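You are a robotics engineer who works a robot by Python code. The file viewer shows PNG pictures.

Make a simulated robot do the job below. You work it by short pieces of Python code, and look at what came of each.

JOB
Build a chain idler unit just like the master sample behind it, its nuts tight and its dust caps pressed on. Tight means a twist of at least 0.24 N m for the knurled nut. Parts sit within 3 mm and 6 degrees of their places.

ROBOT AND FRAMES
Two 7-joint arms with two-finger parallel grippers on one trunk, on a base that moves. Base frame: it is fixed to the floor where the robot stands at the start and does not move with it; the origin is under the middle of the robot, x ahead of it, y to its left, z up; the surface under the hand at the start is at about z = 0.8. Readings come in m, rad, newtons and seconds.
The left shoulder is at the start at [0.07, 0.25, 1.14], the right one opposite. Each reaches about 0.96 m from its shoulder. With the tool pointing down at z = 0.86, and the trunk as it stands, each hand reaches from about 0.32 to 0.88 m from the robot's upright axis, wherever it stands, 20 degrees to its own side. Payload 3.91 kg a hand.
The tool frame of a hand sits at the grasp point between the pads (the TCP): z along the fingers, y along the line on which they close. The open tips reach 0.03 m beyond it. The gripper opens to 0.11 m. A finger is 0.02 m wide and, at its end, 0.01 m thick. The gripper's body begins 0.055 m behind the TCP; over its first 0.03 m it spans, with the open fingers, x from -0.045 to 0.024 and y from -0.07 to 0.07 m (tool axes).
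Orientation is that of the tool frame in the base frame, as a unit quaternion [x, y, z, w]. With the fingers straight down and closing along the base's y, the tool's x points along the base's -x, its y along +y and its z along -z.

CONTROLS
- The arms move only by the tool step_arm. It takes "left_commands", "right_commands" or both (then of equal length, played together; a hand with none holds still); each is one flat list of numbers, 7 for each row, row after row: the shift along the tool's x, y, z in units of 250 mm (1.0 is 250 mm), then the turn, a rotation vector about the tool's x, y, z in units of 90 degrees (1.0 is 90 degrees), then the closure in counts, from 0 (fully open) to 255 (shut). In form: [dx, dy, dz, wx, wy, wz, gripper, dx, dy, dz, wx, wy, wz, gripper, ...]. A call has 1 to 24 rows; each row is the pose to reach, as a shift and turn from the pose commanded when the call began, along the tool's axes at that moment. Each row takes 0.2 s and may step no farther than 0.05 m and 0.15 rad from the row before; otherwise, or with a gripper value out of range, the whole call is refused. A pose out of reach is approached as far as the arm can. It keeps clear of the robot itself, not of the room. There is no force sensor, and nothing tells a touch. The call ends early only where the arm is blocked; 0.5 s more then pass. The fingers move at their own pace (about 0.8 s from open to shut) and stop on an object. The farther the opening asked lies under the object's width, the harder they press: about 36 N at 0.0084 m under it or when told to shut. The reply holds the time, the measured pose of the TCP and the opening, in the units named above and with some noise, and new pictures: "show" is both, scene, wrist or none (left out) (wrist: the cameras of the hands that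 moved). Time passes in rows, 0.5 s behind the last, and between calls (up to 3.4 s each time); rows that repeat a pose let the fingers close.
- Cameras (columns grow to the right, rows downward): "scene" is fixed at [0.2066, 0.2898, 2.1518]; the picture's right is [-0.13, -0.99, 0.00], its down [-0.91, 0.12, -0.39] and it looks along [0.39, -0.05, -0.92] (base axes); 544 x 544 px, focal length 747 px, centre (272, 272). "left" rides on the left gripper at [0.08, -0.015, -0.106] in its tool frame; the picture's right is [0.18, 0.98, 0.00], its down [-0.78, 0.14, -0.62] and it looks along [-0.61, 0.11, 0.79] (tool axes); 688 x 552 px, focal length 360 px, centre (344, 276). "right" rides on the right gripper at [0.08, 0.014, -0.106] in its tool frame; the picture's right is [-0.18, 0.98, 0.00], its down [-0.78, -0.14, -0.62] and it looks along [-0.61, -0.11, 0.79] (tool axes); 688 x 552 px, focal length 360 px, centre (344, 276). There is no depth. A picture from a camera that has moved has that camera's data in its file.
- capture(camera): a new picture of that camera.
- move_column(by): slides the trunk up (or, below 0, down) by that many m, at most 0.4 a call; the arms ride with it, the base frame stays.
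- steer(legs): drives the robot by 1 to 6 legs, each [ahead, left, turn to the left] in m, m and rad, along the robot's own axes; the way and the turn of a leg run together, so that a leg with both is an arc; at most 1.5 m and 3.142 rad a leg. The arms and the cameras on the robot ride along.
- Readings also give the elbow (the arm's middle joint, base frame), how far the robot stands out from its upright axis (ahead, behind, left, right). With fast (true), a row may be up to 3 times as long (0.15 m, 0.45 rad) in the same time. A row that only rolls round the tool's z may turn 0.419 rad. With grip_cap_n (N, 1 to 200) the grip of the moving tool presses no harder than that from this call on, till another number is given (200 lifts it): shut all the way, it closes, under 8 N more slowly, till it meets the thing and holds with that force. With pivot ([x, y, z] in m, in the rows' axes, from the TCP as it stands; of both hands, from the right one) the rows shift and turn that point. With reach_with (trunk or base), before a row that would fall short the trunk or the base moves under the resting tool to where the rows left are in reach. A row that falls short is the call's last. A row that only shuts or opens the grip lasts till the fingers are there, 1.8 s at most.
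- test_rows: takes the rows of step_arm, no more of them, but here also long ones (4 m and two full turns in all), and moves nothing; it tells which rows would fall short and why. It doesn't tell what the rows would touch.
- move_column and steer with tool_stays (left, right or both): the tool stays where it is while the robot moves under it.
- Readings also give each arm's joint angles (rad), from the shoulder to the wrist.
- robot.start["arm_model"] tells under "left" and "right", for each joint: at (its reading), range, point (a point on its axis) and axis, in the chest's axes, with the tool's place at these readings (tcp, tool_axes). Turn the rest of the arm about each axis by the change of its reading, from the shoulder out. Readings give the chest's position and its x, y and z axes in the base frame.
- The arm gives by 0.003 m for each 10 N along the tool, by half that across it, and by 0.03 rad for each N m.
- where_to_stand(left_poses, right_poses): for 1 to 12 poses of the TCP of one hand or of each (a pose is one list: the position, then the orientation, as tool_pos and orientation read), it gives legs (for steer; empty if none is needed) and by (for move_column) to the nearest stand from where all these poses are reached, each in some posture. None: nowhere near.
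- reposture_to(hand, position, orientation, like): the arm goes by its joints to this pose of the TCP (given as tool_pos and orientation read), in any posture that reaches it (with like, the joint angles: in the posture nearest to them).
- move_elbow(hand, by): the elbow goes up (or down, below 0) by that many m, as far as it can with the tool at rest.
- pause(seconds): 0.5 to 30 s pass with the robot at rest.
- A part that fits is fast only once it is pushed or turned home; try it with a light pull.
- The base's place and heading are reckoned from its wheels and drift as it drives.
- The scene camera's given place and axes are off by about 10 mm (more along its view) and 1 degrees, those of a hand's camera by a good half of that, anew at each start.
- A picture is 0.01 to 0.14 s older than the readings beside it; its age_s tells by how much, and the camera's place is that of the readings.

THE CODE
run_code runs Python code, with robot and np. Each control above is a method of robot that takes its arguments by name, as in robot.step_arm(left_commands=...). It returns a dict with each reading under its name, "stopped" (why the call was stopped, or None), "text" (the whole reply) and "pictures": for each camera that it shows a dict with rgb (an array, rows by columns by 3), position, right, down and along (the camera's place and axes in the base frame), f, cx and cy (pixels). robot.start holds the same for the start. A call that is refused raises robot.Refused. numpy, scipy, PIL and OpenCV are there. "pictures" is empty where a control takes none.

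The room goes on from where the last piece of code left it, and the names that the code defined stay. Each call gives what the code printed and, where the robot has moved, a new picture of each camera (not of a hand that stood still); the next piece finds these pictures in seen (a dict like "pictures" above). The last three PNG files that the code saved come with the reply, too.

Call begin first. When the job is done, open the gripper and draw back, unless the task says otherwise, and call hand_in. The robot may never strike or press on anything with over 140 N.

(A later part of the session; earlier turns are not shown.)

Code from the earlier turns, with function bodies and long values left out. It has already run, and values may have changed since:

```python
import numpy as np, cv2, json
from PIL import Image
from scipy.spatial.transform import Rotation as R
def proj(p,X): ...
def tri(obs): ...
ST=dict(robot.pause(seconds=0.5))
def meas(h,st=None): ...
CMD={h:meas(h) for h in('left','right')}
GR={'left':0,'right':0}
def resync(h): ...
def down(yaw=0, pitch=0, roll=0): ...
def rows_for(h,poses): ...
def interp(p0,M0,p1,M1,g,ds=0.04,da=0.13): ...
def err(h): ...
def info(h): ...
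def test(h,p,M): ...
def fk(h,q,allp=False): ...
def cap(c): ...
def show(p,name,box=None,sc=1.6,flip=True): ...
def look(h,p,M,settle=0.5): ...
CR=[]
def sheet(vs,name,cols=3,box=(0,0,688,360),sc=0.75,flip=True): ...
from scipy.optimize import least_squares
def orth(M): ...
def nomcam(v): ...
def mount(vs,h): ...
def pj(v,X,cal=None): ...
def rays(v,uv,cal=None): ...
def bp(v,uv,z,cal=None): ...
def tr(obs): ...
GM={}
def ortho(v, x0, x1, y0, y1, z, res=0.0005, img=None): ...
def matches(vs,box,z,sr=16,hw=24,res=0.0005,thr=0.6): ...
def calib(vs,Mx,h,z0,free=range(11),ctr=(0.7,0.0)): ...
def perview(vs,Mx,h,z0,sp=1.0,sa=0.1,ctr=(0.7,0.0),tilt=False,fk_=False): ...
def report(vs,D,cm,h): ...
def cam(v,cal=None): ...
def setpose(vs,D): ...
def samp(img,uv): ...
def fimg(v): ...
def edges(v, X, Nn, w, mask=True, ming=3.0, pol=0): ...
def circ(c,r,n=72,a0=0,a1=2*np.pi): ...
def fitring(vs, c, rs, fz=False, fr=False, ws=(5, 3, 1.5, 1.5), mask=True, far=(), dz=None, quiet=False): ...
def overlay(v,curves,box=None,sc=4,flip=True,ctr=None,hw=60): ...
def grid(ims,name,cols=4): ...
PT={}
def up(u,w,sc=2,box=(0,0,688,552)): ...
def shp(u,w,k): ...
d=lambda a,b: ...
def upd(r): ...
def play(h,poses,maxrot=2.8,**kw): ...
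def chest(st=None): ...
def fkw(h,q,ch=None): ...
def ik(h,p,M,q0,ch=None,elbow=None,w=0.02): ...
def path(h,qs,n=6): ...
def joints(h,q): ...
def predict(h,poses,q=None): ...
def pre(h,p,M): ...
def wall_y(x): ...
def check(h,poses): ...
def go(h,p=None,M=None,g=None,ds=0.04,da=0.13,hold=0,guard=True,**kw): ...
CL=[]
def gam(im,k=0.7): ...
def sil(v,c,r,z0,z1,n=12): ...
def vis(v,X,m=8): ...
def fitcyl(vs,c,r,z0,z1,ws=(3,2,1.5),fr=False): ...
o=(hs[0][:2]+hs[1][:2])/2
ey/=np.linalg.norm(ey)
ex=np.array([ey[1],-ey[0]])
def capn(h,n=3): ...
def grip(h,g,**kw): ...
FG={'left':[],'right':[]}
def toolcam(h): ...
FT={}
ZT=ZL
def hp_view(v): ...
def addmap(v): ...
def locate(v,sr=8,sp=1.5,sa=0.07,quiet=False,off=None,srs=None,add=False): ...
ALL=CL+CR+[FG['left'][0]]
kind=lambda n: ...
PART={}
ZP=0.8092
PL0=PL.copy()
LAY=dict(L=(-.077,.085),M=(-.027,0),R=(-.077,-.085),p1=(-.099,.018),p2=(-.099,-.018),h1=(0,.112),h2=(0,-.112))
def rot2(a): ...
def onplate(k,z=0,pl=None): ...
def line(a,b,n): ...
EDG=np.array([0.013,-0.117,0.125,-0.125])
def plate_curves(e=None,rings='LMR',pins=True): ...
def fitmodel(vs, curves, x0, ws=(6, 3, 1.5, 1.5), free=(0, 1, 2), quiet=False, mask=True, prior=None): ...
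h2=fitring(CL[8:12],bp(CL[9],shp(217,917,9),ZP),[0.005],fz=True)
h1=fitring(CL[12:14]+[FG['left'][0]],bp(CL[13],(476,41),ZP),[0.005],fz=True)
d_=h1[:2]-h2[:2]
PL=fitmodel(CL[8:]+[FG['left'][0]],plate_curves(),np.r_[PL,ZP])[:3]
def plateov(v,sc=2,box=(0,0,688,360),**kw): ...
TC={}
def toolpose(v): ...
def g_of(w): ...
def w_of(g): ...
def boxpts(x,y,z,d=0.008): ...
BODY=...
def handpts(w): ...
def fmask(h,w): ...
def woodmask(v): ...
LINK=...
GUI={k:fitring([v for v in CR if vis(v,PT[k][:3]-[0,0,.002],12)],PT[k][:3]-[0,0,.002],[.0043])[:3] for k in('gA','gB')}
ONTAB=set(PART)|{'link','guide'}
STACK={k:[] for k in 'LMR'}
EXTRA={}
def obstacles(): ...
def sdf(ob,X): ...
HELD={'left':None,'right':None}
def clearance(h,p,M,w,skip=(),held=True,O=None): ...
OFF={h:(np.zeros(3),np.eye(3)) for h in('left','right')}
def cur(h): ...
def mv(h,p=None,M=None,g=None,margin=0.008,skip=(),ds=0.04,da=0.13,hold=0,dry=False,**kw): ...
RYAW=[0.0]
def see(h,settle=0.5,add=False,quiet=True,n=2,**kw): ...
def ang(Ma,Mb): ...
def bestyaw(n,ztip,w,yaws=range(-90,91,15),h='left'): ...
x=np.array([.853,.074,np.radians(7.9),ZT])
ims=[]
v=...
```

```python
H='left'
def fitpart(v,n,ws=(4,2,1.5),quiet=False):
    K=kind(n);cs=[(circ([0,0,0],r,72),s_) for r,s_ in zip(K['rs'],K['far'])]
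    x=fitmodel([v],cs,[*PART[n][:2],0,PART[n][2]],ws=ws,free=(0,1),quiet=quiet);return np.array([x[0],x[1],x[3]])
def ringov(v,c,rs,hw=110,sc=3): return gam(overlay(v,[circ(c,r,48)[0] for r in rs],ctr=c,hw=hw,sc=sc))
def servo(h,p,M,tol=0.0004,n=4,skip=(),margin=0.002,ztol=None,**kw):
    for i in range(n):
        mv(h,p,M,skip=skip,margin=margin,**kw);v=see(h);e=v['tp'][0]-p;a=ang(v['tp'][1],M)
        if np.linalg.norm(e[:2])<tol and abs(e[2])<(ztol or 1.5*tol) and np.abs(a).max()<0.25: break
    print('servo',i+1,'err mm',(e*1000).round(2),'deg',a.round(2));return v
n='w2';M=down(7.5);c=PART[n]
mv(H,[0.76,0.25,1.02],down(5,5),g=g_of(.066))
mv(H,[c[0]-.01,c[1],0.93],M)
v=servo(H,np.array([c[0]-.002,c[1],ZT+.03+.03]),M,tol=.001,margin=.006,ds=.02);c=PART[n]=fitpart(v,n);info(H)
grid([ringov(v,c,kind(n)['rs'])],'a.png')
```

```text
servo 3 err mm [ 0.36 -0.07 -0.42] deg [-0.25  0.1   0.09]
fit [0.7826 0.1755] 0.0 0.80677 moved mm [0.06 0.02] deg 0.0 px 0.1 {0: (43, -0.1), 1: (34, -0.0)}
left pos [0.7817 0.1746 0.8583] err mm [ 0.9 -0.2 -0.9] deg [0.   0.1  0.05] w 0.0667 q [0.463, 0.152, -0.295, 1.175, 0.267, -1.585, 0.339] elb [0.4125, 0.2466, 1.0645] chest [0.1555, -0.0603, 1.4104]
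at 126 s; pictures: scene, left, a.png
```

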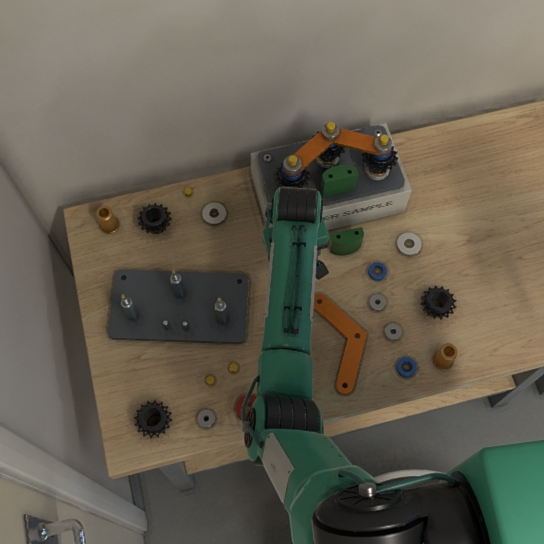

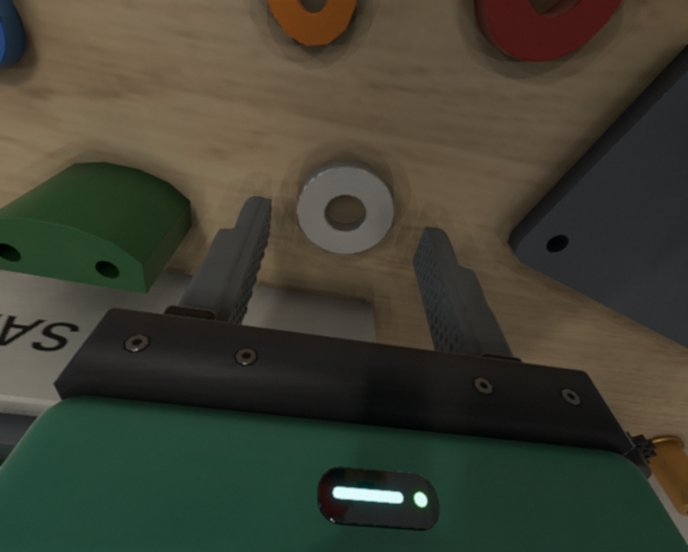

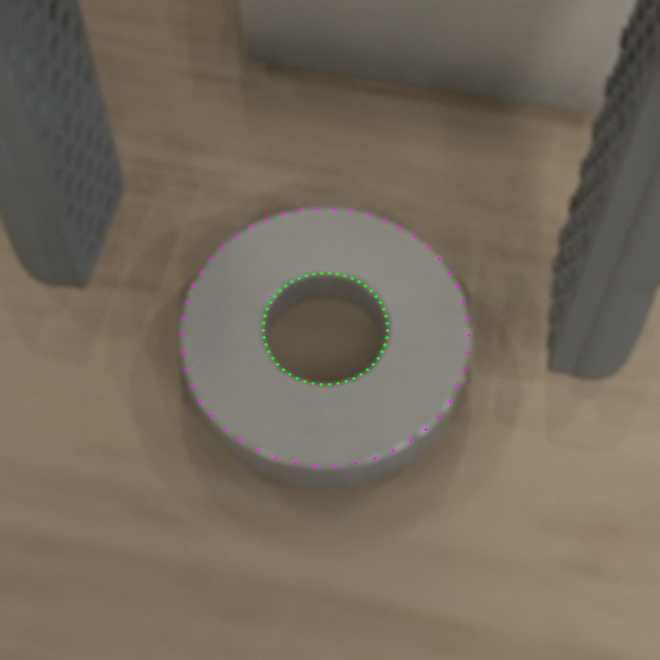

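```python
v=servo(H,np.array([c[0]-.001,c[1],ZT+.03+.0025]),M,tol=.0006,margin=.003,ds=.01,skip=('table',))
w=grip(H,255,grip_cap_n=15);print('w',w)
v1=see(H);c1=fitpart(v1,n);p1,M1=v1['tp'];print('in tool',M1.T@(c1-p1)*1000,(v1['tp'][0]-v['tp'][0])*1000)
def cylpts(r,z0,z1,n=24): 
    return np.vstack([circ([0,0,z],r,n)[0] for z in np.linspace(z0,z1,max(2,int(abs(z1-z0)/.008)+1))])
def take(h,n,v,c):
    p,M=v['tp'];K=kind(n);ONTAB.discard(n)
    shape={'spr':np.vstack([cylpts(.023,0,-.047),cylpts(.034,-.011,-.021)]),'bush':np.vstack([cylpts(.016,0,-.053),cylpts(.02,-.049,-.053)])}.get(n[:-1],cylpts(K['r'],0,-K['h']))
    HELD[h]=dict(n=n,c=M.T@(c-p),A=M.T.copy(),pts=(shape+c-p)@M)
def heldfit(v,ws=(4,2,1.5),free=(0,1,2),quiet=False,sig=(1,.5,.5,1.5,1.5)):
    # pose of the held part's top face in the tool frame; x: shift (3) and tilt (2)
    h=v['h'];Hd=HELD[h];t,Ct=TC[h];u=dict(v);u['pose']=(t,Ct)
    cs=Hd.get('curves') or [(circ([0,0,0],r,72),s_) for r,s_ in zip(kind(Hd['n'])['rs'],kind(Hd['n'])['far'])]
    x=np.zeros(6);free=list(free);sg=np.r_[np.array(sig[:3])*1e-3,np.radians(sig[3:5]),np.radians(2)]
    Af=lambda x:R.from_rotvec(x[3:]).as_matrix()@Hd['A']
    for w in ws:
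        O=[]
        for (X,Nn),side in cs:
            A=Af(x);Xw=X@A.T+Hd['c']+x[:3];Nw=(Nn[0]@A.T,Nn[1]@A.T);E,n_,ok=edges(u,Xw,Nw,w,v['mask'])
            if side:
                d=Xw-t;d/=np.linalg.norm(d,axis=1,keepdims=True);ok&=(d*Nw[0]).sum(1)*side>-0.05
            O.append((X[ok],E[ok],n_[ok]))
        def f(y):
            z=x.copy();z[free]=y;e=np.concatenate([((pj(u,X@Af(z).T+Hd['c']+z[:3])-E)*n_).sum(1) for X,E,n_ in O])/max(.3,w/5)
            return np.r_[np.sign(e)*np.sqrt(np.log1p(e*e))*0.5,y/sg[free]]
        r=least_squares(f,x[free],x_scale=1e-3);x[free]=r.x
    if not quiet: print('held shift mm',(x[:3]*1000).round(2),'tilt',np.degrees(x[3:]).round(2),'n',[len(o_[0]) for o_ in O],'res',np.median(abs(r.fun)).round(2),'c',((Hd['c']+x[:3])*1000).round(2))
    return Hd['c']+x[:3],Af(x)
def heldov(v,c=None,A=None,hw=110,sc=3):
    h=v['h'];Hd=HELD[h];u=dict(v);u['pose']=TC[h];c=Hd['c'] if c is None else c;A=Hd['A'] if A is None else A
    cs=Hd.get('curves') or [(circ([0,0,0],r,48),0) for r in kind(Hd['n'])['rs']]
    return gam(overlay(u,[X@A.T+c for (X,_),_ in cs],ctr=c,hw=hw,sc=sc))
take(H,n,v1,c1)
mv(H,cur(H)[0]+[-.003,0,.03],skip=('table',),margin=.002,ds=.015)
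v2=see(H);c2,A2=heldfit(v2,free=(0,1,2,3,4));print(ST['left_grip_width'])
grid([ringov(v1,c1,kind(n)['rs']),heldov(v2,c2,A2)],'a.png')
```

```text
servo 4 err mm [ 0.05  0.56 -0.17] deg [-0.18 -0.13  0.1 ]
w 0.0465
fit [0.7827 0.1761] 0.0 0.80677 moved mm [0.18 0.68] deg 0.0 px 0.32 {0: (26, -0.3), 1: (34, -0.3)}
in tool [-0.884  -0.0081 23.1771] [0.3027 0.1296 0.3302]
held shift mm [ 0.29 -0.15 -0.12] tilt [-0.33 -1.27  0.  ] n [26, 35] res 0.26 c [-0.59 -0.15 23.05]
0.0465
at 134 s; pictures: scene, left, a.png
```

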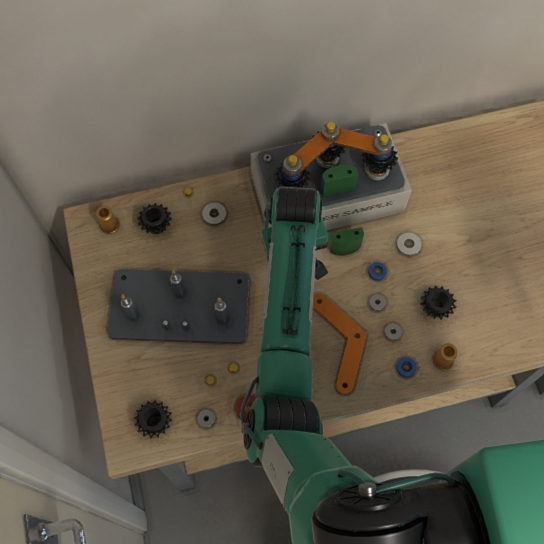

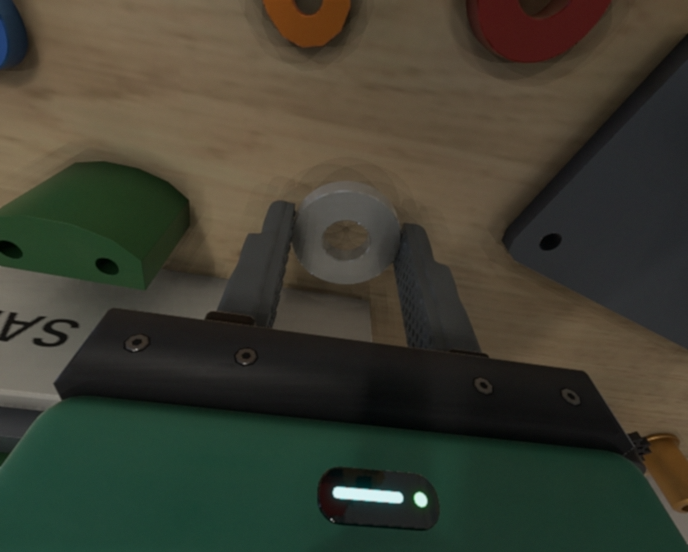

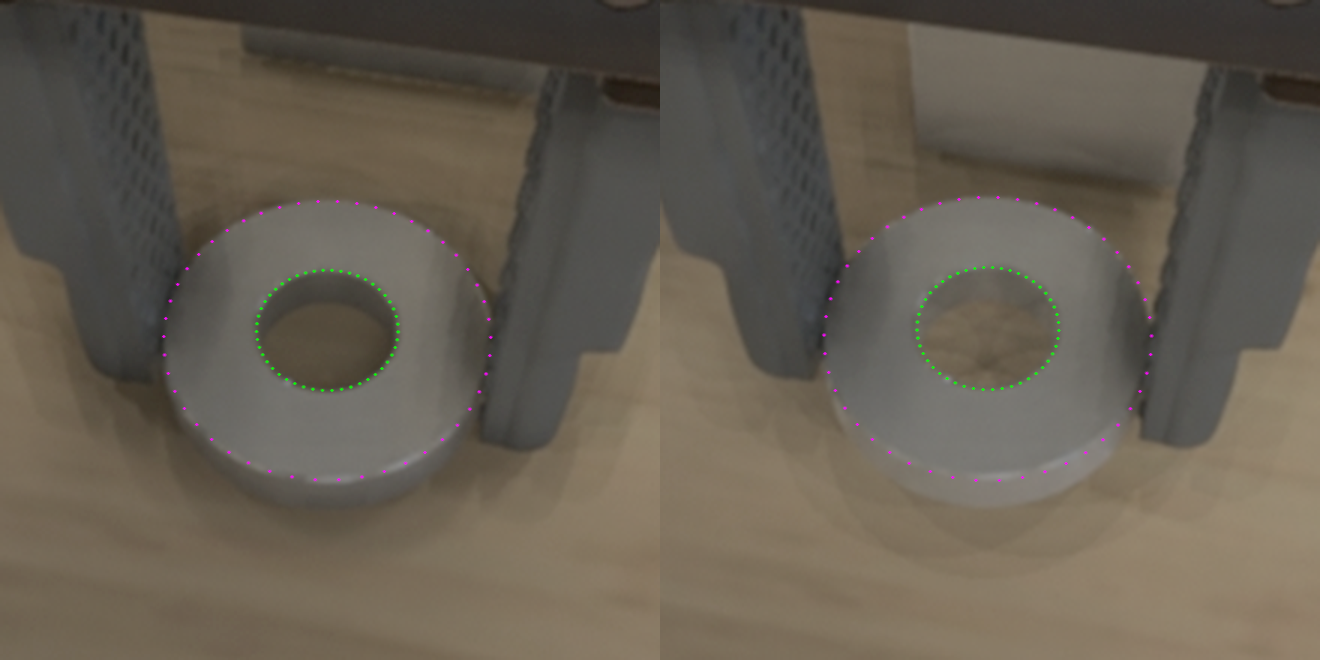

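```python
def yaw_of(M): return np.degrees(np.arctan2(-M[0,1],M[1,1]))
def placepose(h,Ptop,yaw):
    Hd=HELD[h];M=Hd['A'].T;M=rot2(np.radians(yaw-yaw_of(M)))@M;return np.array(Ptop)-M@Hd['c'],M
def heldmask(v):
    h=v['h']
    if HELD[h] is None: return
    t,C=TC[h];q=(HELD[h]['pts']-t)@C;u=q[:,:2]/q[:,2:]*360+[343.5,275.5];m=np.ones((552,688),np.uint8)
    cv2.fillConvexPoly(m,cv2.convexHull(u.round().astype(np.int32)),0);return v['mask']*cv2.erode(m,np.ones((5,5),np.uint8))
def occl(v,m):
    # mask the stacks, the guide and the posts' tops off the plate's edges
    m=m.copy()
    for n,ob in obstacles().items():
        if n.startswith('st') or n in EXTRA:
            if ob[0]=='c': X=np.vstack([circ([ob[1],ob[2],z],ob[3]+.001,24)[0] for z in ob[4:6]])
            else: X=boxpts(ob[4:6],ob[6:8],ob[8:10],1)@rot2(ob[3]).T+[ob[1],ob[2],0]
            c,C,_,_=cam(v)
            if ((X-c)@C)[:,2].min()>0.02: cv2.fillConvexPoly(m,cv2.convexHull(pj(v,X).round().clip(-3000,3000).astype(np.int32)),0)
    return m
def fitplate(vs,ws=(4,2,1.5),update=True,quiet=False):
    global PL
    us=[]
    for v in vs:
        u=dict(v);m=heldmask(v);u['mask']=occl(v,v['mask'] if m is None else m);us.append(u)
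    x=fitmodel(us,plate_curves(rings=[k for k in 'LMR' if not any(a[3]>.07 for a in STACK[k])],pins='guide' not in EXTRA),np.r_[PL,ZP],ws=ws,quiet=quiet,prior=(300,300,30))
    if update: PL=x[:3]
    return x[:3]
def partat(v):
    p,M=v['tp'];return p+M@HELD[v['h']]['c']
k='R';yw=-10;hp_=kind(n)['h']
p,M=placepose(H,onplate(k,.125+hp_),yw)
mv(H,np.r_[cur(H)[0][:2]-[.02,0],p[2]],margin=.005);mv(H,p,M)
v=see(H);fitplate([v])
p,M=placepose(H,onplate(k,.11+hp_),yw);v=servo(H,p,M,ds=.01,tol=.0006);fitplate([v])
p,M=placepose(H,onplate(k,.079+hp_),yw);v=servo(H,p,M,ds=.008,skip=('h:post'+k,));fitplate([v],update=False)
print((partat(v)-onplate(k))*1000)
grid([plateov(v)],'a.png');info(H)
```

```text
fit [0.7801 0.3948] -9.21 0.8092 moved mm [-0.14 -0.2 ] deg 0.04 px 0.14 {0: (19, 0.1), 2: (23, 0.1), 3: (21, -0.2), 4: (24, 0.1), 6: (18, 0.2), 7: (5, -0.0), 8: (14, -0.0), 9: (16, 0.0), 10: (16, -0.0)}
servo 4 err mm [-0.09  0.17  0.17] deg [-0.06  0.   -0.16]
fit [0.7801 0.3948] -9.23 0.8092 moved mm [0.02 0.04] deg -0.02 px 0.18 {0: (17, 0.1), 2: (24, 0.2), 3: (20, -0.2), 4: (24, 0.1), 6: (18, 0.2), 7: (5, -0.1), 8: (7, 0.0), 9: (16, 0.1), 10: (16, 0.0)}
servo 4 err mm [-0.66  0.23 -0.62] deg [0.24 0.22 0.2 ]
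fit [0.7801 0.3948] -9.25 0.8092 moved mm [-0.08 -0.  ] deg -0.02 px 0.15 {0: (32, 0.1), 2: (24, 0.3), 3: (16, -0.2), 4: (24, 0.1), 5: (3, -0.3), 6: (18, 0.2), 7: (4, -0.1), 9: (16, -0.0), 10: (16, 0.0)}
[-0.7486  0.329  88.3735]
left pos [0.6892 0.3226 0.9221] err mm [ 0.3  0.3 -1.3] deg [ 0.27  0.22 -0.03] w 0.0465 q [0.236, 0.464, -0.157, 1.59, 0.494, -1.756, -0.021] elb [0.3242, 0.3681, 1.0683] chest [0.1551, -0.0598, 1.4093]
at 146 s; pictures: scene, left, a.png
```

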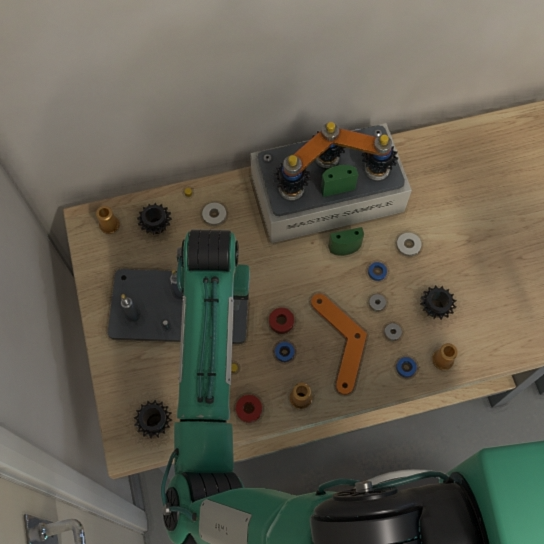

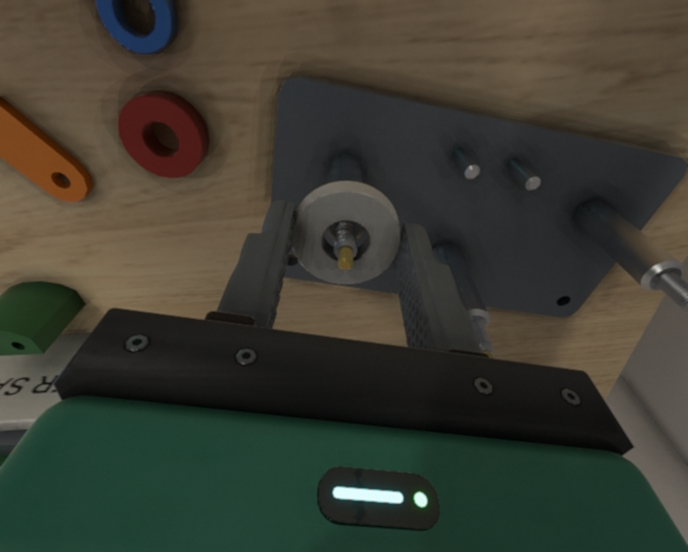

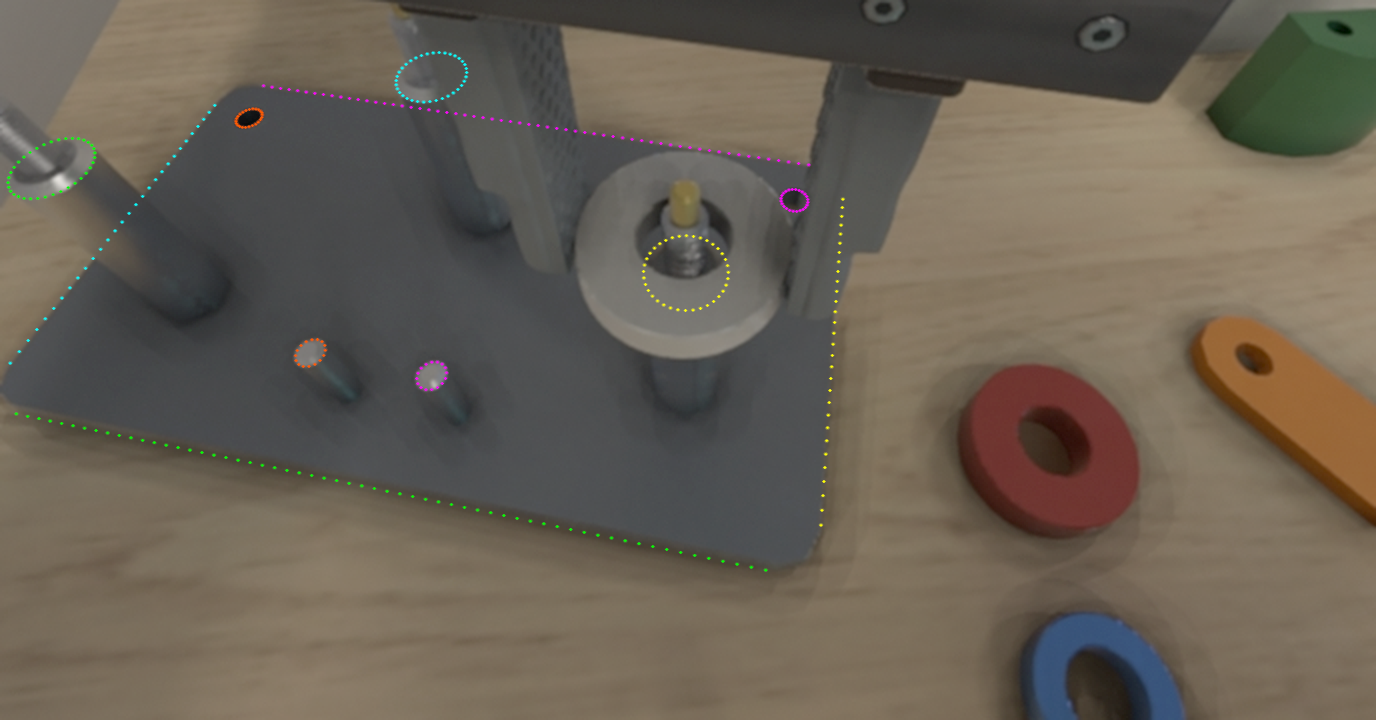

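```python
def rel(h,d,M=None,n=1,g=None,**kw):
    p0,M0=CMD[h];M1=M0 if M is None else M;g=GR[h] if g is None else g;rv=R.from_matrix(M0.T@M1).as_rotvec()
    return play(h,[(p0+np.array(d)*i/n,M0@R.from_rotvec(rv*i/n).as_matrix(),g) for i in range(1,n+1)],**kw)
pa=v['tp'][0].copy();ca=CMD[H][0].copy();Ma=v['tp'][1].copy()
for d in [(0,0,0),(0,0,0),(.5,0,0),(.5,0,0),(.5,0,0),(-.5,0,0),(-.5,0,0),(-.5,0,0),(0,.5,0),(0,.5,0),(0,-.5,0),(0,-.5,0),(0,0,2),(0,0,2),(0,0,-1),(0,0,-1),(0,0,-1),(0,0,-1)]:
    rel(H,np.array(d)*1e-3);u=see(H)
    print(d,'cmd',((CMD[H][0]-ca)*1000).round(2),'act',((u['tp'][0]-pa)*1000).round(2),'ang',ang(u['tp'][1],Ma).round(2),'read',((meas(H)[0]-u['tp'][0])*1000).round(1),ST['left_joint angles'])
```

```text
(0, 0, 0) cmd [0. 0. 0.] act [ 0.1  -0.02  0.02] ang [0.02 0.01 0.  ] read [ 0.1 -1.   1.3] [0.236, 0.464, -0.157, 1.59, 0.494, -1.756, -0.021]
(0, 0, 0) cmd [0. 0. 0.] act [0.02 0.05 0.03] ang [ 0.   -0.02 -0.01] read [ 0.2 -1.1  1.3] [0.236, 0.464, -0.157, 1.59, 0.494, -1.756, -0.021]
(0.5, 0, 0) cmd [0.5 0.  0. ] act [0.16 1.24 1.07] ang [ 0.01 -0.01 -0.01] read [ 1.2 -0.8  1.4] [0.237, 0.466, -0.155, 1.59, 0.496, -1.758, -0.023]
(0.5, 0, 0) cmd [1. 0. 0.] act [0.17 1.15 1.06] ang [ 0.   -0.   -0.01] read [ 1.2 -0.7  1.3] [0.237, 0.466, -0.155, 1.59, 0.496, -1.758, -0.023]
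(0.5, 0, 0) cmd [1.5 0.  0. ] act [1.2  1.05 1.1 ] ang [ 0.01  0.02 -0.01] read [ 0.5 -0.4  1.7] [0.239, 0.466, -0.155, 1.587, 0.496, -1.758, -0.023]
(-0.5, 0, 0) cmd [1. 0. 0.] act [0.03 0.3  0.09] ang [ 0.    0.01 -0.01] read [ 1.5 -1.4  1.3] [0.236, 0.466, -0.157, 1.588, 0.496, -1.756, -0.023]
(-0.5, 0, 0) cmd [0.5 0.  0. ] act [-0.51 -0.01  0.3 ] ang [-0.    0.01 -0.01] read [ 1.3 -0.7  1.9] [0.234, 0.466, -0.157, 1.592, 0.496, -1.756, -0.021]
(-0.5, 0, 0) cmd [0. 0. 0.] act [-1.43  0.22  0.36] ang [ 0.03  0.04 -0.  ] read [-0.2 -1.9  1. ] [0.232, 0.466, -0.155, 1.595, 0.496, -1.758, -0.021]
(0, 0.5, 0) cmd [0.  0.5 0. ] act [-1.42  0.36  1.47] ang [ 0.02  0.04 -0.  ] read [-0.1 -0.8  1.7] [0.232, 0.468, -0.155, 1.597, 0.497, -1.759, -0.021]
(0, 0.5, 0) cmd [0. 1. 0.] act [-1.48  0.38  1.43] ang [ 0.02  0.03 -0.  ] read [-0.1 -0.8  1.7] [0.232, 0.468, -0.155, 1.597, 0.497, -1.759, -0.021]
(0, -0.5, 0) cmd [0.  0.5 0. ] act [-0.51  0.35  1.51] ang [ 0.01  0.02 -0.01] read [ 1.2 -1.7  1.4] [0.236, 0.466, -0.155, 1.593, 0.496, -1.759, -0.021]
(0, -0.5, 0) cmd [0. 0. 0.] act [-0.63 -0.61  1.49] ang [ 0.02  0.04 -0.  ] read [-0.  -0.8  0.2] [0.234, 0.466, -0.157, 1.595, 0.496, -1.759, -0.019]
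(0, 0, 2) cmd [0. 0. 2.] act [-0.18 -0.32  4.12] ang [ 0.02  0.03 -0.  ] read [ 0.5 -0.5  1.4] [0.237, 0.466, -0.155, 1.599, 0.497, -1.766, -0.019]
(0, 0, 2) cmd [0. 0. 4.] act [-0.25 -0.2   5.66] ang [ 0.01  0.03 -0.01] read [-0.6 -0.7  2.8] [0.237, 0.468, -0.155, 1.602, 0.499, -1.77, -0.017]
(0, 0, -1) cmd [0. 0. 3.] act [-1.2   0.16  4.23] ang [ 0.02  0.02 -0.  ] read [ 1.7 -0.7  1. ] [0.234, 0.468, -0.154, 1.602, 0.499, -1.766, -0.019]
(0, 0, -1) cmd [0. 0. 2.] act [-0.22  0.18  3.34] ang [ 0.01  0.01 -0.01] read [-0.6 -0.6  1.6] [0.237, 0.468, -0.155, 1.597, 0.497, -1.763, -0.019]
(0, 0, -1) cmd [0. 0. 1.] act [-1.17  0.41  2.36] ang [ 0.02  0.05 -0.  ] read [-0.3 -0.5  1. ] [0.234, 0.468, -0.155, 1.597, 0.497, -1.761, -0.019]
(0, 0, -1) cmd [0. 0. 0.] act [-1.35 -0.36  0.44] ang [ 0.01  0.01 -0.  ] read [-0.  -0.8  2.3] [0.232, 0.466, -0.157, 1.595, 0.496, -1.758, -0.019]
at 163 s; pictures: scene
```

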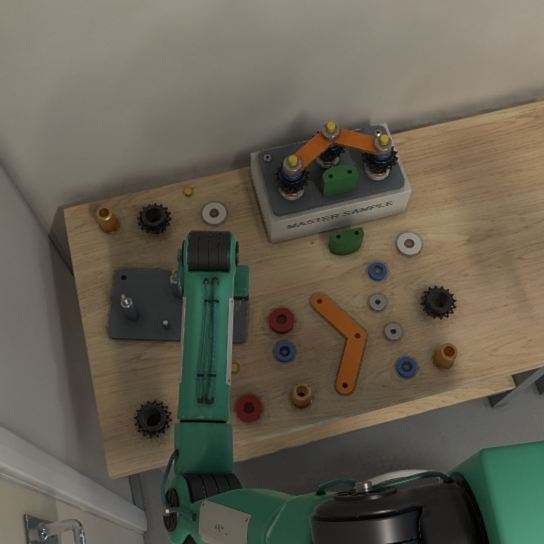

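```python
FILT={h:dict(n=0,p=None,M=None) for h in('left','right')}
def see(h,settle=0.5,add=False,quiet=True,n=2,learn=True,**kw):
    if settle: upd(robot.pause(seconds=settle))
    v=capn(h,n);v['w']=ST[h+'_grip_width'];v['mask']=fmask(h,v['w'])
    if RYAW[0]:
        for k in('right','down','along'): v[k]=rot2(RYAW[0])@np.array(v[k])
    locate(v,add=add,quiet=quiet,**kw);p,M=toolpose(v);v['tp']=(p,M)
    pc,Mc=cur(h);v['dev']=(p-pc,ang(M,Mc))
    if v['nloc']>=6 and learn:
        F=FILT[h]
        if F['p'] is None or np.linalg.norm(F['p']-CMD[h][0])>0.05 or np.linalg.norm(ang(F['M'],CMD[h][1]))>15: F['n']=0
        F['n']+=1;a=max(0.3,1/F['n']);F['p'],F['M']=CMD[h]
        OFF[h]=(OFF[h][0]+a*v['dev'][0],R.from_rotvec(np.radians(v['dev'][1])*max(a,.5)).as_matrix()@OFF[h][1])
    if v['nloc']<20 or np.abs(v['dloc'][:3]).max()>0.0045: print('see: n',v['nloc'],v.get('dloc'))
    return v
def servo(h,p,M,tol=0.0007,n=4,nmin=2,skip=(),margin=0.002,ztol=None,**kw):
    for i in range(n):
        mv(h,p,M,skip=skip,margin=margin,**kw);v=see(h);e=v['tp'][0]-p;a=ang(v['tp'][1],M)
        if i+1>=nmin and np.linalg.norm(e[:2])<tol and abs(e[2])<(ztol or 1.5*tol) and np.abs(a).max()<0.3: break
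    print('servo',i+1,'err mm',(e*1000).round(2),'deg',a.round(2));return v
def feed(h,k,zs,yw,hp_,skip=(),lag=0.0025,ds=.003,off=(0,0,0),chk=True):
    for z in zs:
        p,M=placepose(h,onplate(k,z+hp_)+off,yw);mv(h,p,M,ds=ds,skip=('h:',)+tuple(skip),margin=.001)
        v=see(h,learn=False);c,A=heldfit(v,quiet=True) if chk else (HELD[h]['c'],0);pl=fitplate([v],update=False,quiet=True)
        print('z',round(z*1000,1),'dev',(v['dev'][0]*1000).round(1),v['dev'][1].round(2),'slip',((c-HELD[h]['c'])*1000).round(1),'plate',((onplate(k,pl=pl)-onplate(k))[:2]*1000).round(1),'w',v['w'])
        if v['dev'][0][2]>lag or np.linalg.norm(c-HELD[h]['c'])>.002: print('RESISTS');return v,False
    return v,True
p,M=placepose(H,onplate(k,.080+hp_),yw);v=servo(H,p,M,nmin=4,n=5,skip=('h:post'+k,))
v,ok=feed(H,k,[.072,.066,.058,.04,.024],yw,hp_,skip=('b:post'+k+'t',))
grid([heldov(v)],'a.png')
```

```text
servo 4 err mm [-0.1   0.37 -0.03] deg [ 0.2  -0.14  0.2 ]
z 72.0 dev [ 0.1 -0.8  0.6] [-0.12  0.03 -0.13] slip [ 0.7 -0.2 -1. ] plate [-0.  0.] w 0.0465
z 66.0 dev [ 0.4 -0.3  0.9] [-0.01  0.03 -0.13] slip [ 0.7 -0.1 -0.9] plate [-0.1  0. ] w 0.0465
z 58.0 dev [ 0.2 -0.4  1.4] [ 0.01 -0.01 -0.13] slip [-0.4 -0.2 -0.1] plate [-0.1  0. ] w 0.0465
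z 40.0 dev [ 0.3 -0.4  1.2] [-0.07  0.23 -0.14] slip [-0.6  0.3 -0. ] plate [-0.   0.1] w 0.0465
z 24.0 dev [ 0.2 -0.5  0.6] [ 0.06  0.12 -0.12] slip [ 0.5 -0.5 -0.3] plate [0.  0.2] w 0.0465
at 175 s; pictures: scene, left, a.png
```

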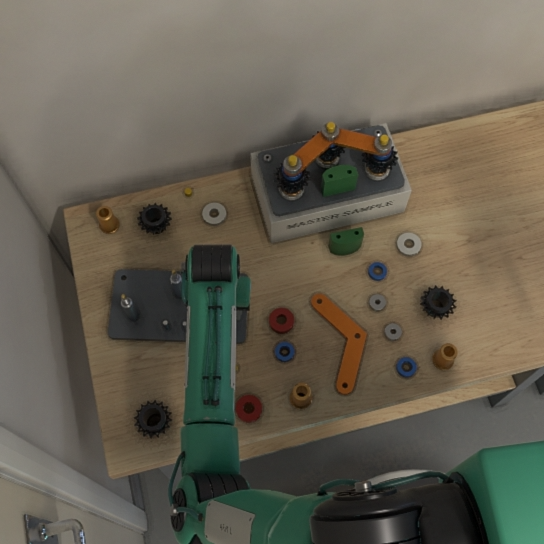

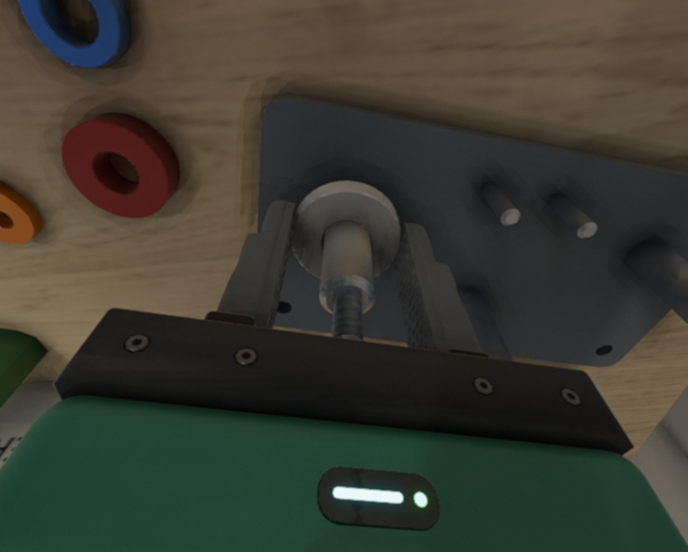

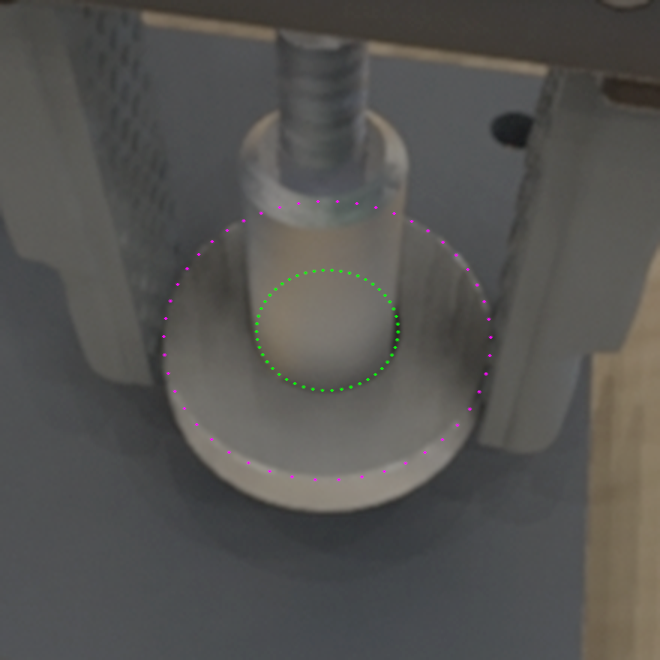

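```python
def release(h,wopen):
    grip(h,g_of(wopen));HELD[h]=None
def onpost(vs,k,n,z,quiet=False):
    K=kind(n);cs=[(circ([0,0,0],K['rs'][0],72),0)];c=onplate(k,z)
    x=fitmodel(vs,cs,[c[0],c[1],0,c[2]],ws=(4,2,1.5),free=(3,),quiet=True);print(n,'on',k,'top at mm',round((x[3]-ZP)*1000,1),'expected',z*1000);return x[3]-ZP
v,ok=feed(H,k,[.0185],yw,hp_,skip=('b:post'+k+'t',))
release(H,.062);STACK[k].append((n,.024,0,.01))
v=see(H);onpost([v],k,n,.0098);ims=[ringov(v,onplate(k,.0098),[.0237])]
mv(H,np.r_[cur(H)[0][:2],ZP+.16],skip=('b:post'+k+'t',),margin=.004,ds=.025)
v=see(H);fitplate([v]);onpost([v],k,n,.0098);ims+=[ringov(v,onplate(k,.0098),[.0237])];grid(ims,'a.png')
```

```text
z 18.5 dev [ 0.3 -0.5  0.1] [ 0.06  0.17 -0.11] slip [ 0.4 -0.5 -0.3] plate [0.1 0.1] w 0.0465
w2 on R top at mm 9.7 expected 9.799999999999999
fit [0.7801 0.3948] -9.22 0.8092 moved mm [-0.01 -0.02] deg 0.01 px 0.17 {0: (40, 0.0), 2: (23, 0.1), 3: (22, -0.6), 4: (24, 0.2), 5: (24, 0.0), 6: (18, 0.2), 9: (16, 0.1), 10: (16, 0.0)}
w2 on R top at mm 10.2 expected 9.799999999999999
at 180 s; pictures: scene, left, a.png
```

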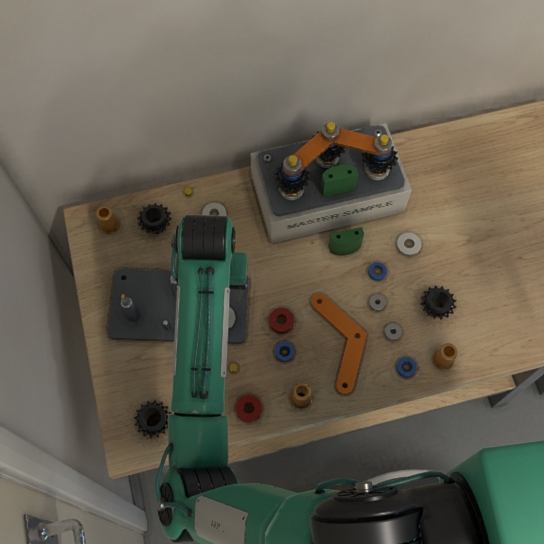

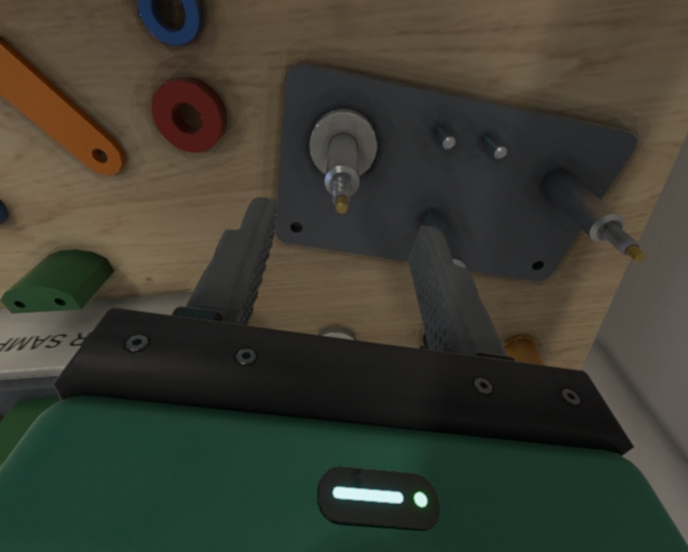

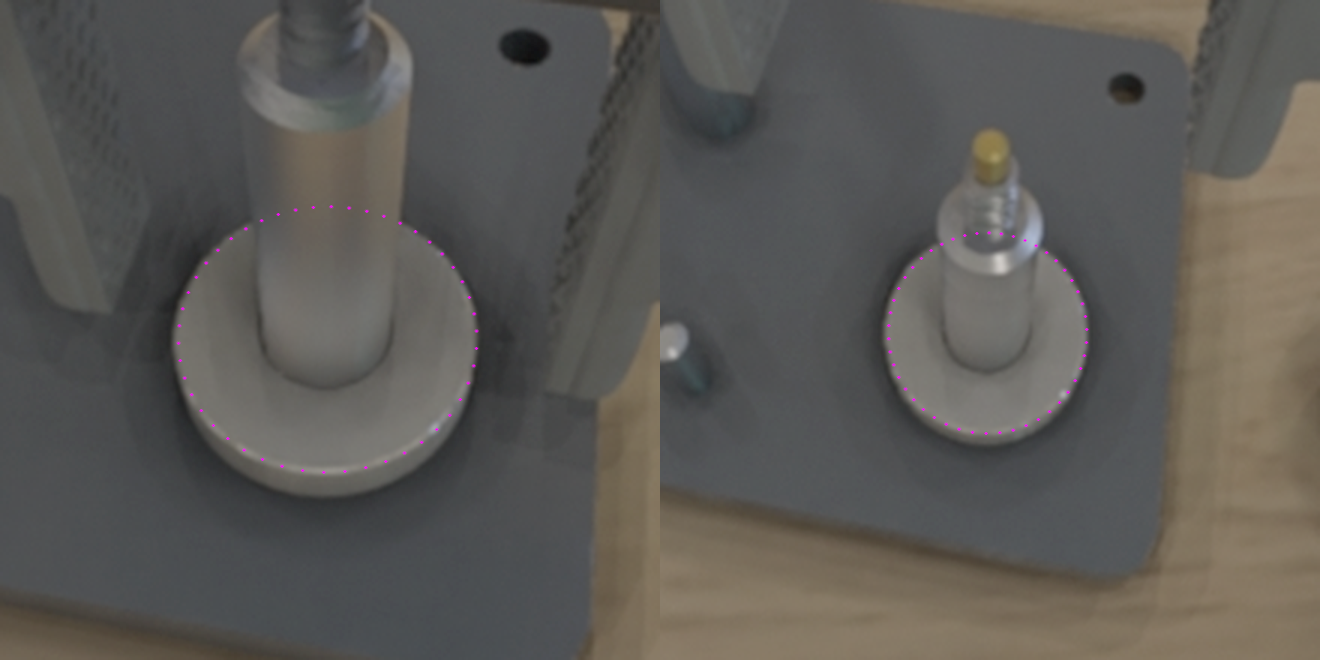

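```python
def travel(h,p,M,z=0.985,g=None,margin=.012):
    p0,M0=cur(h);z=max(z,p[2])
    if p0[2]<z-0.003: mv(h,np.r_[p0[:2],z],margin=.002,skip=('table',))
    mv(h,np.r_[p[:2],z],M,g=g,margin=margin)
def pick(n,yaw,depth,wopen,force=15,h='left',ztr=0.985,dx=0,lift=.03):
    K=kind(n);c=PART[n];M=down(yaw);o=M[:,0]*dx
    pg=np.r_[c[:2],c[2]-depth+.03]+o;print('clear',clearance(h,pg,M,wopen,skip=('table',n)))
    ph=np.r_[c[:2],c[2]+.03+.015]+o
    travel(h,ph,M,z=ztr,g=g_of(wopen))
    mv(h,ph+[0,0,.02],M,margin=.005);v=see(h,add=True)
    mv(h,ph,M,margin=.005,ds=.02);v0=see(h,add=True);c=PART[n]=fitpart(v0,n)
    pg=np.r_[c[:2],c[2]-depth+.03]+o
    v=servo(h,pg,M,tol=.0009,margin=.002,ds=.01,skip=('table',n) if n[:3]=='spr' else ('table',))
    w=grip(h,255,grip_cap_n=force);v1=see(h,learn=False);c1=fitpart(v1,n);take(h,n,v1,c1)
    print('w',w,'in tool',(HELD[h]['c']*1000).round(2),'tilt',np.degrees(HELD[h]['A'][:2,2]).round(2))
    mv(h,cur(h)[0]+[0,0,lift],skip=('table','h:'),margin=.001,ds=.015)
    v2=see(h);heldfit(v2);info(h)
    return [ringov(v0,c,K['rs']),heldov(v2)]
def hover(k,yw,z2,h='left',z1=.112):
    hp_=kind(HELD[h]['n'])['h'];p,M=placepose(h,onplate(k,.128+hp_),yw)
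    travel(h,p,M,z=p[2]);v=see(h);fitplate([v])
    p,M=placepose(h,onplate(k,z1+hp_),yw);v=servo(h,p,M,ds=.01,tol=.001);fitplate([v]);heldfit(v)
    if z2 is not None:
        p,M=placepose(h,onplate(k,z2+hp_),yw);v=servo(h,p,M,ds=.006,nmin=3,n=5,skip=('h:post'+k,'h:st'+k))
    print('part at',((partat(v)-onplate(k))*1000).round(2));info(h);return v
ims=pick('w3',7,.007,.066);grid(ims,'a.png')
```

```text
clear [(0.02, 'b:plinth'), (0.0263, 'f:blue1'), (0.0268, 'b:mplate')]
fit [ 0.8024 -0.0574] 0.0 0.80692 moved mm [-0.02 -0.04] deg 0.0 px 0.1 {0: (44, -0.1), 1: (34, -0.0)}
servo 4 err mm [ 0.77  0.2  -0.32] deg [-0.01  0.17  0.09]
fit [ 0.8019 -0.057 ] 0.0 0.80692 moved mm [-0.52  0.43] deg 0.0 px 0.16 {0: (25, -0.2), 1: (34, -0.1)}
w 0.0457 in tool [ 1.08 -0.05 22.8 ] tilt [0.03 0.2 ]
held shift mm [ 0.45 -0.11 -0.52] tilt [0. 0. 0.] n [24, 35] res 0.41 c [ 1.53 -0.16 22.28]
left pos [ 0.8022 -0.0582  0.8604] err mm [-0.   0.5 -1.2] deg [0.18 0.07 0.05] w 0.0457 q [0.646, -0.199, -0.45, 0.808, 0.117, -1.473, 0.586] elb [0.4687, 0.1035, 1.1111] chest [0.1561, -0.0612, 1.4094]
at 195 s; pictures: scene, left, a.png
```

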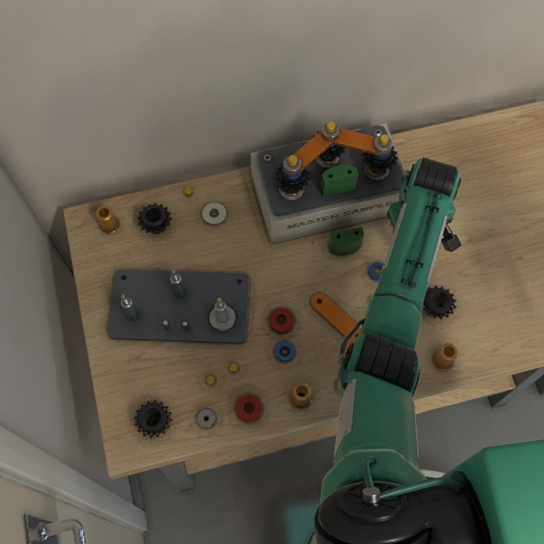

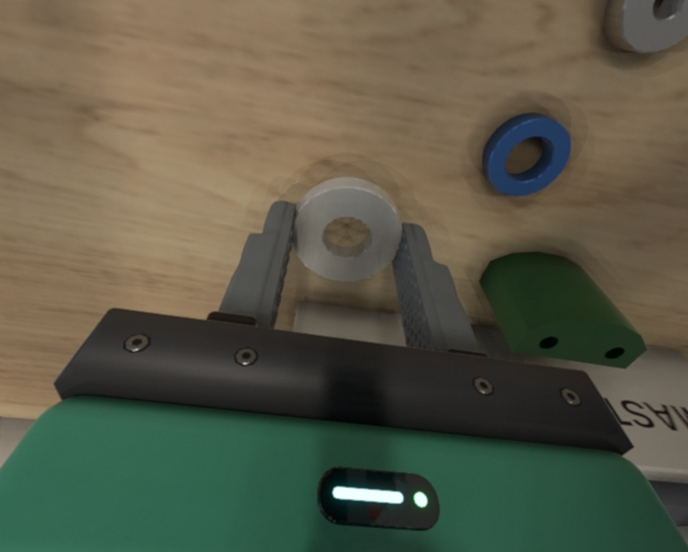

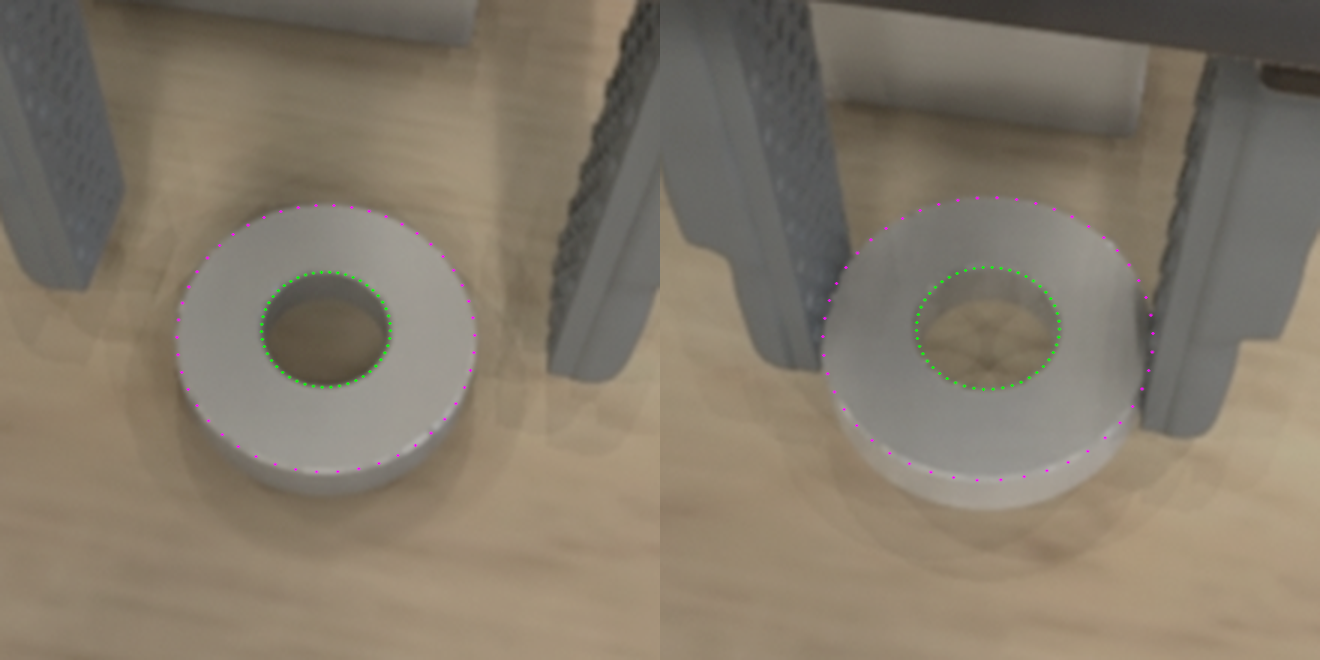

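```python
def put_washer(k,yw=-10):
    n=HELD[H]['n'];hp_=.01
    v=hover(k,yw,.080)
    v,ok=feed(H,k,[.070,.058,.04,.0185],yw,hp_,skip=('b:post',))
    ims=[heldov(v)]
    if not ok: return ims
    release(H,.062);STACK[k].append((n,.024,0,.01))
    v=see(H);onpost([v],k,n,.0098);ims+=[ringov(v,onplate(k,.0098),[.0237])]
    mv(H,np.r_[cur(H)[0][:2],ZP+.16],skip=('b:post',),margin=.004,ds=.025)
    v=see(H);fitplate([v]);onpost([v],k,n,.0098);return ims
mv(H,[0.77,-0.05,0.98]);mv(H,[0.72,0.25,0.985],down(0));info(H)
o=pre(H,[0.718,0.491,0.985],down(-10))
if o[-1][2][1]>0.43: upd(robot.move_elbow(hand='left',by=-0.03));info(H);o=pre(H,[0.718,0.491,0.985],down(-10))
ims=put_washer('L');grid(ims,'a.png')
```

```text
left pos [0.7177 0.2477 0.9862] err mm [-2.  -0.8 -0.8] deg [-0.15  0.14  0.13] w 0.0457 q [0.354, 0.33, -0.183, 1.662, 0.401, -1.941, 0.218] elb [0.3695, 0.3189, 1.0589] chest [0.1556, -0.0592, 1.4091]
pred q [ 0.38  0.65 -0.01  1.35  0.61 -1.76 -0.3 ] err 0.0 elb [0.356 0.433 1.121] max y 0.433
left pos [0.7186 0.2483 0.9867] err mm [-1.1 -0.2 -0.3] deg [-0.15  0.26  0.13] w 0.0457 q [0.335, 0.183, -0.035, 1.662, 0.206, -1.986, 0.056] elb [0.3689, 0.2641, 1.0485] chest [0.1546, -0.0606, 1.4096]
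pred q [ 0.39  0.53  0.15  1.34  0.43 -1.82 -0.42] err 0.0 elb [0.368 0.393 1.1  ] max y 0.393
fit [0.7802 0.3949] -9.21 0.8092 moved mm [0.07 0.1 ] deg 0.0 px 0.14 {0: (29, 0.2), 2: (18, -0.0), 3: (24, 0.4), 5: (24, 0.0), 6: (15, 0.0), 7: (18, 0.1), 8: (17, 0.2), 9: (16, -0.0), 10: (16, -0.0)}
servo 2 err mm [ 0.83  0.15 -0.46] deg [-0.11  0.03 -0.03]
fit [0.7801 0.3949] -9.23 0.8092 moved mm [-0.08  0.06] deg -0.02 px 0.11 {0: (29, 0.1), 2: (17, -0.0), 3: (18, 0.3), 5: (24, -0.0), 6: (9, 0.1), 7: (18, 0.0), 8: (14, 0.2), 9: (16, 0.0), 10: (16, -0.0)}
held shift mm [ 0.05 -0.02  0.01] tilt [0. 0. 0.] n [25, 35] res 0.28 c [ 1.14 -0.07 22.81]
servo 3 err mm [-0.    0.57  0.99] deg [-0.07 -0.01 -0.02]
part at [ 0.    0.55 90.99]
left pos [0.719  0.4909 0.9245] err mm [-0.7  1.   0.4] deg [-0.28  0.11 -0.04] w 0.0457 q [0.358, 0.501, 0.127, 1.248, 0.414, -1.689, -0.44] elb [0.3625, 0.3855, 1.0888] chest [0.1547, -0.0595, 1.4091]
z 70.0 dev [0.4 0.2 1.4] [-0.13  0.11 -0.02] slip [ 0.4 -0.1 -0.7] plate [-0. -0.] w 0.0457
z 58.0 dev [ 0.2 -0.2  1. ] [-0.1  -0.05 -0.03] slip [-0.5 -0.4  0. ] plate [-0. -0.] w 0.0455
z 40.0 dev [ 0.3 -0.3  1.6] [-0.08  0.03  0.03] slip [ 0.4  0.5 -0. ] plate [ 0.  -0.1] w 0.0455
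z 18.5 dev [-0.1  0.1  1.1] [-0.11  0.07  0.01] slip [ 0.3  0.4 -0.1] plate [ 0.3 -0.4] w 0.0455
w3 on L top at mm 9.8 expected 9.799999999999999
fit [0.7802 0.395 ] -9.23 0.8092 moved mm [0.03 0.02] deg 0.01 px 0.13 {0: (44, 0.1), 2: (30, -0.0), 3: (24, 0.3), 4: (24, -0.1), 5: (24, 0.0), 7: (12, -0.0), 8: (18, 0.1), 9: (16, 0.0), 10: (16, 0.0)}
w3 on L top at mm 8.4 expected 9.799999999999999
at 220 s; pictures: scene, left, a.png
```

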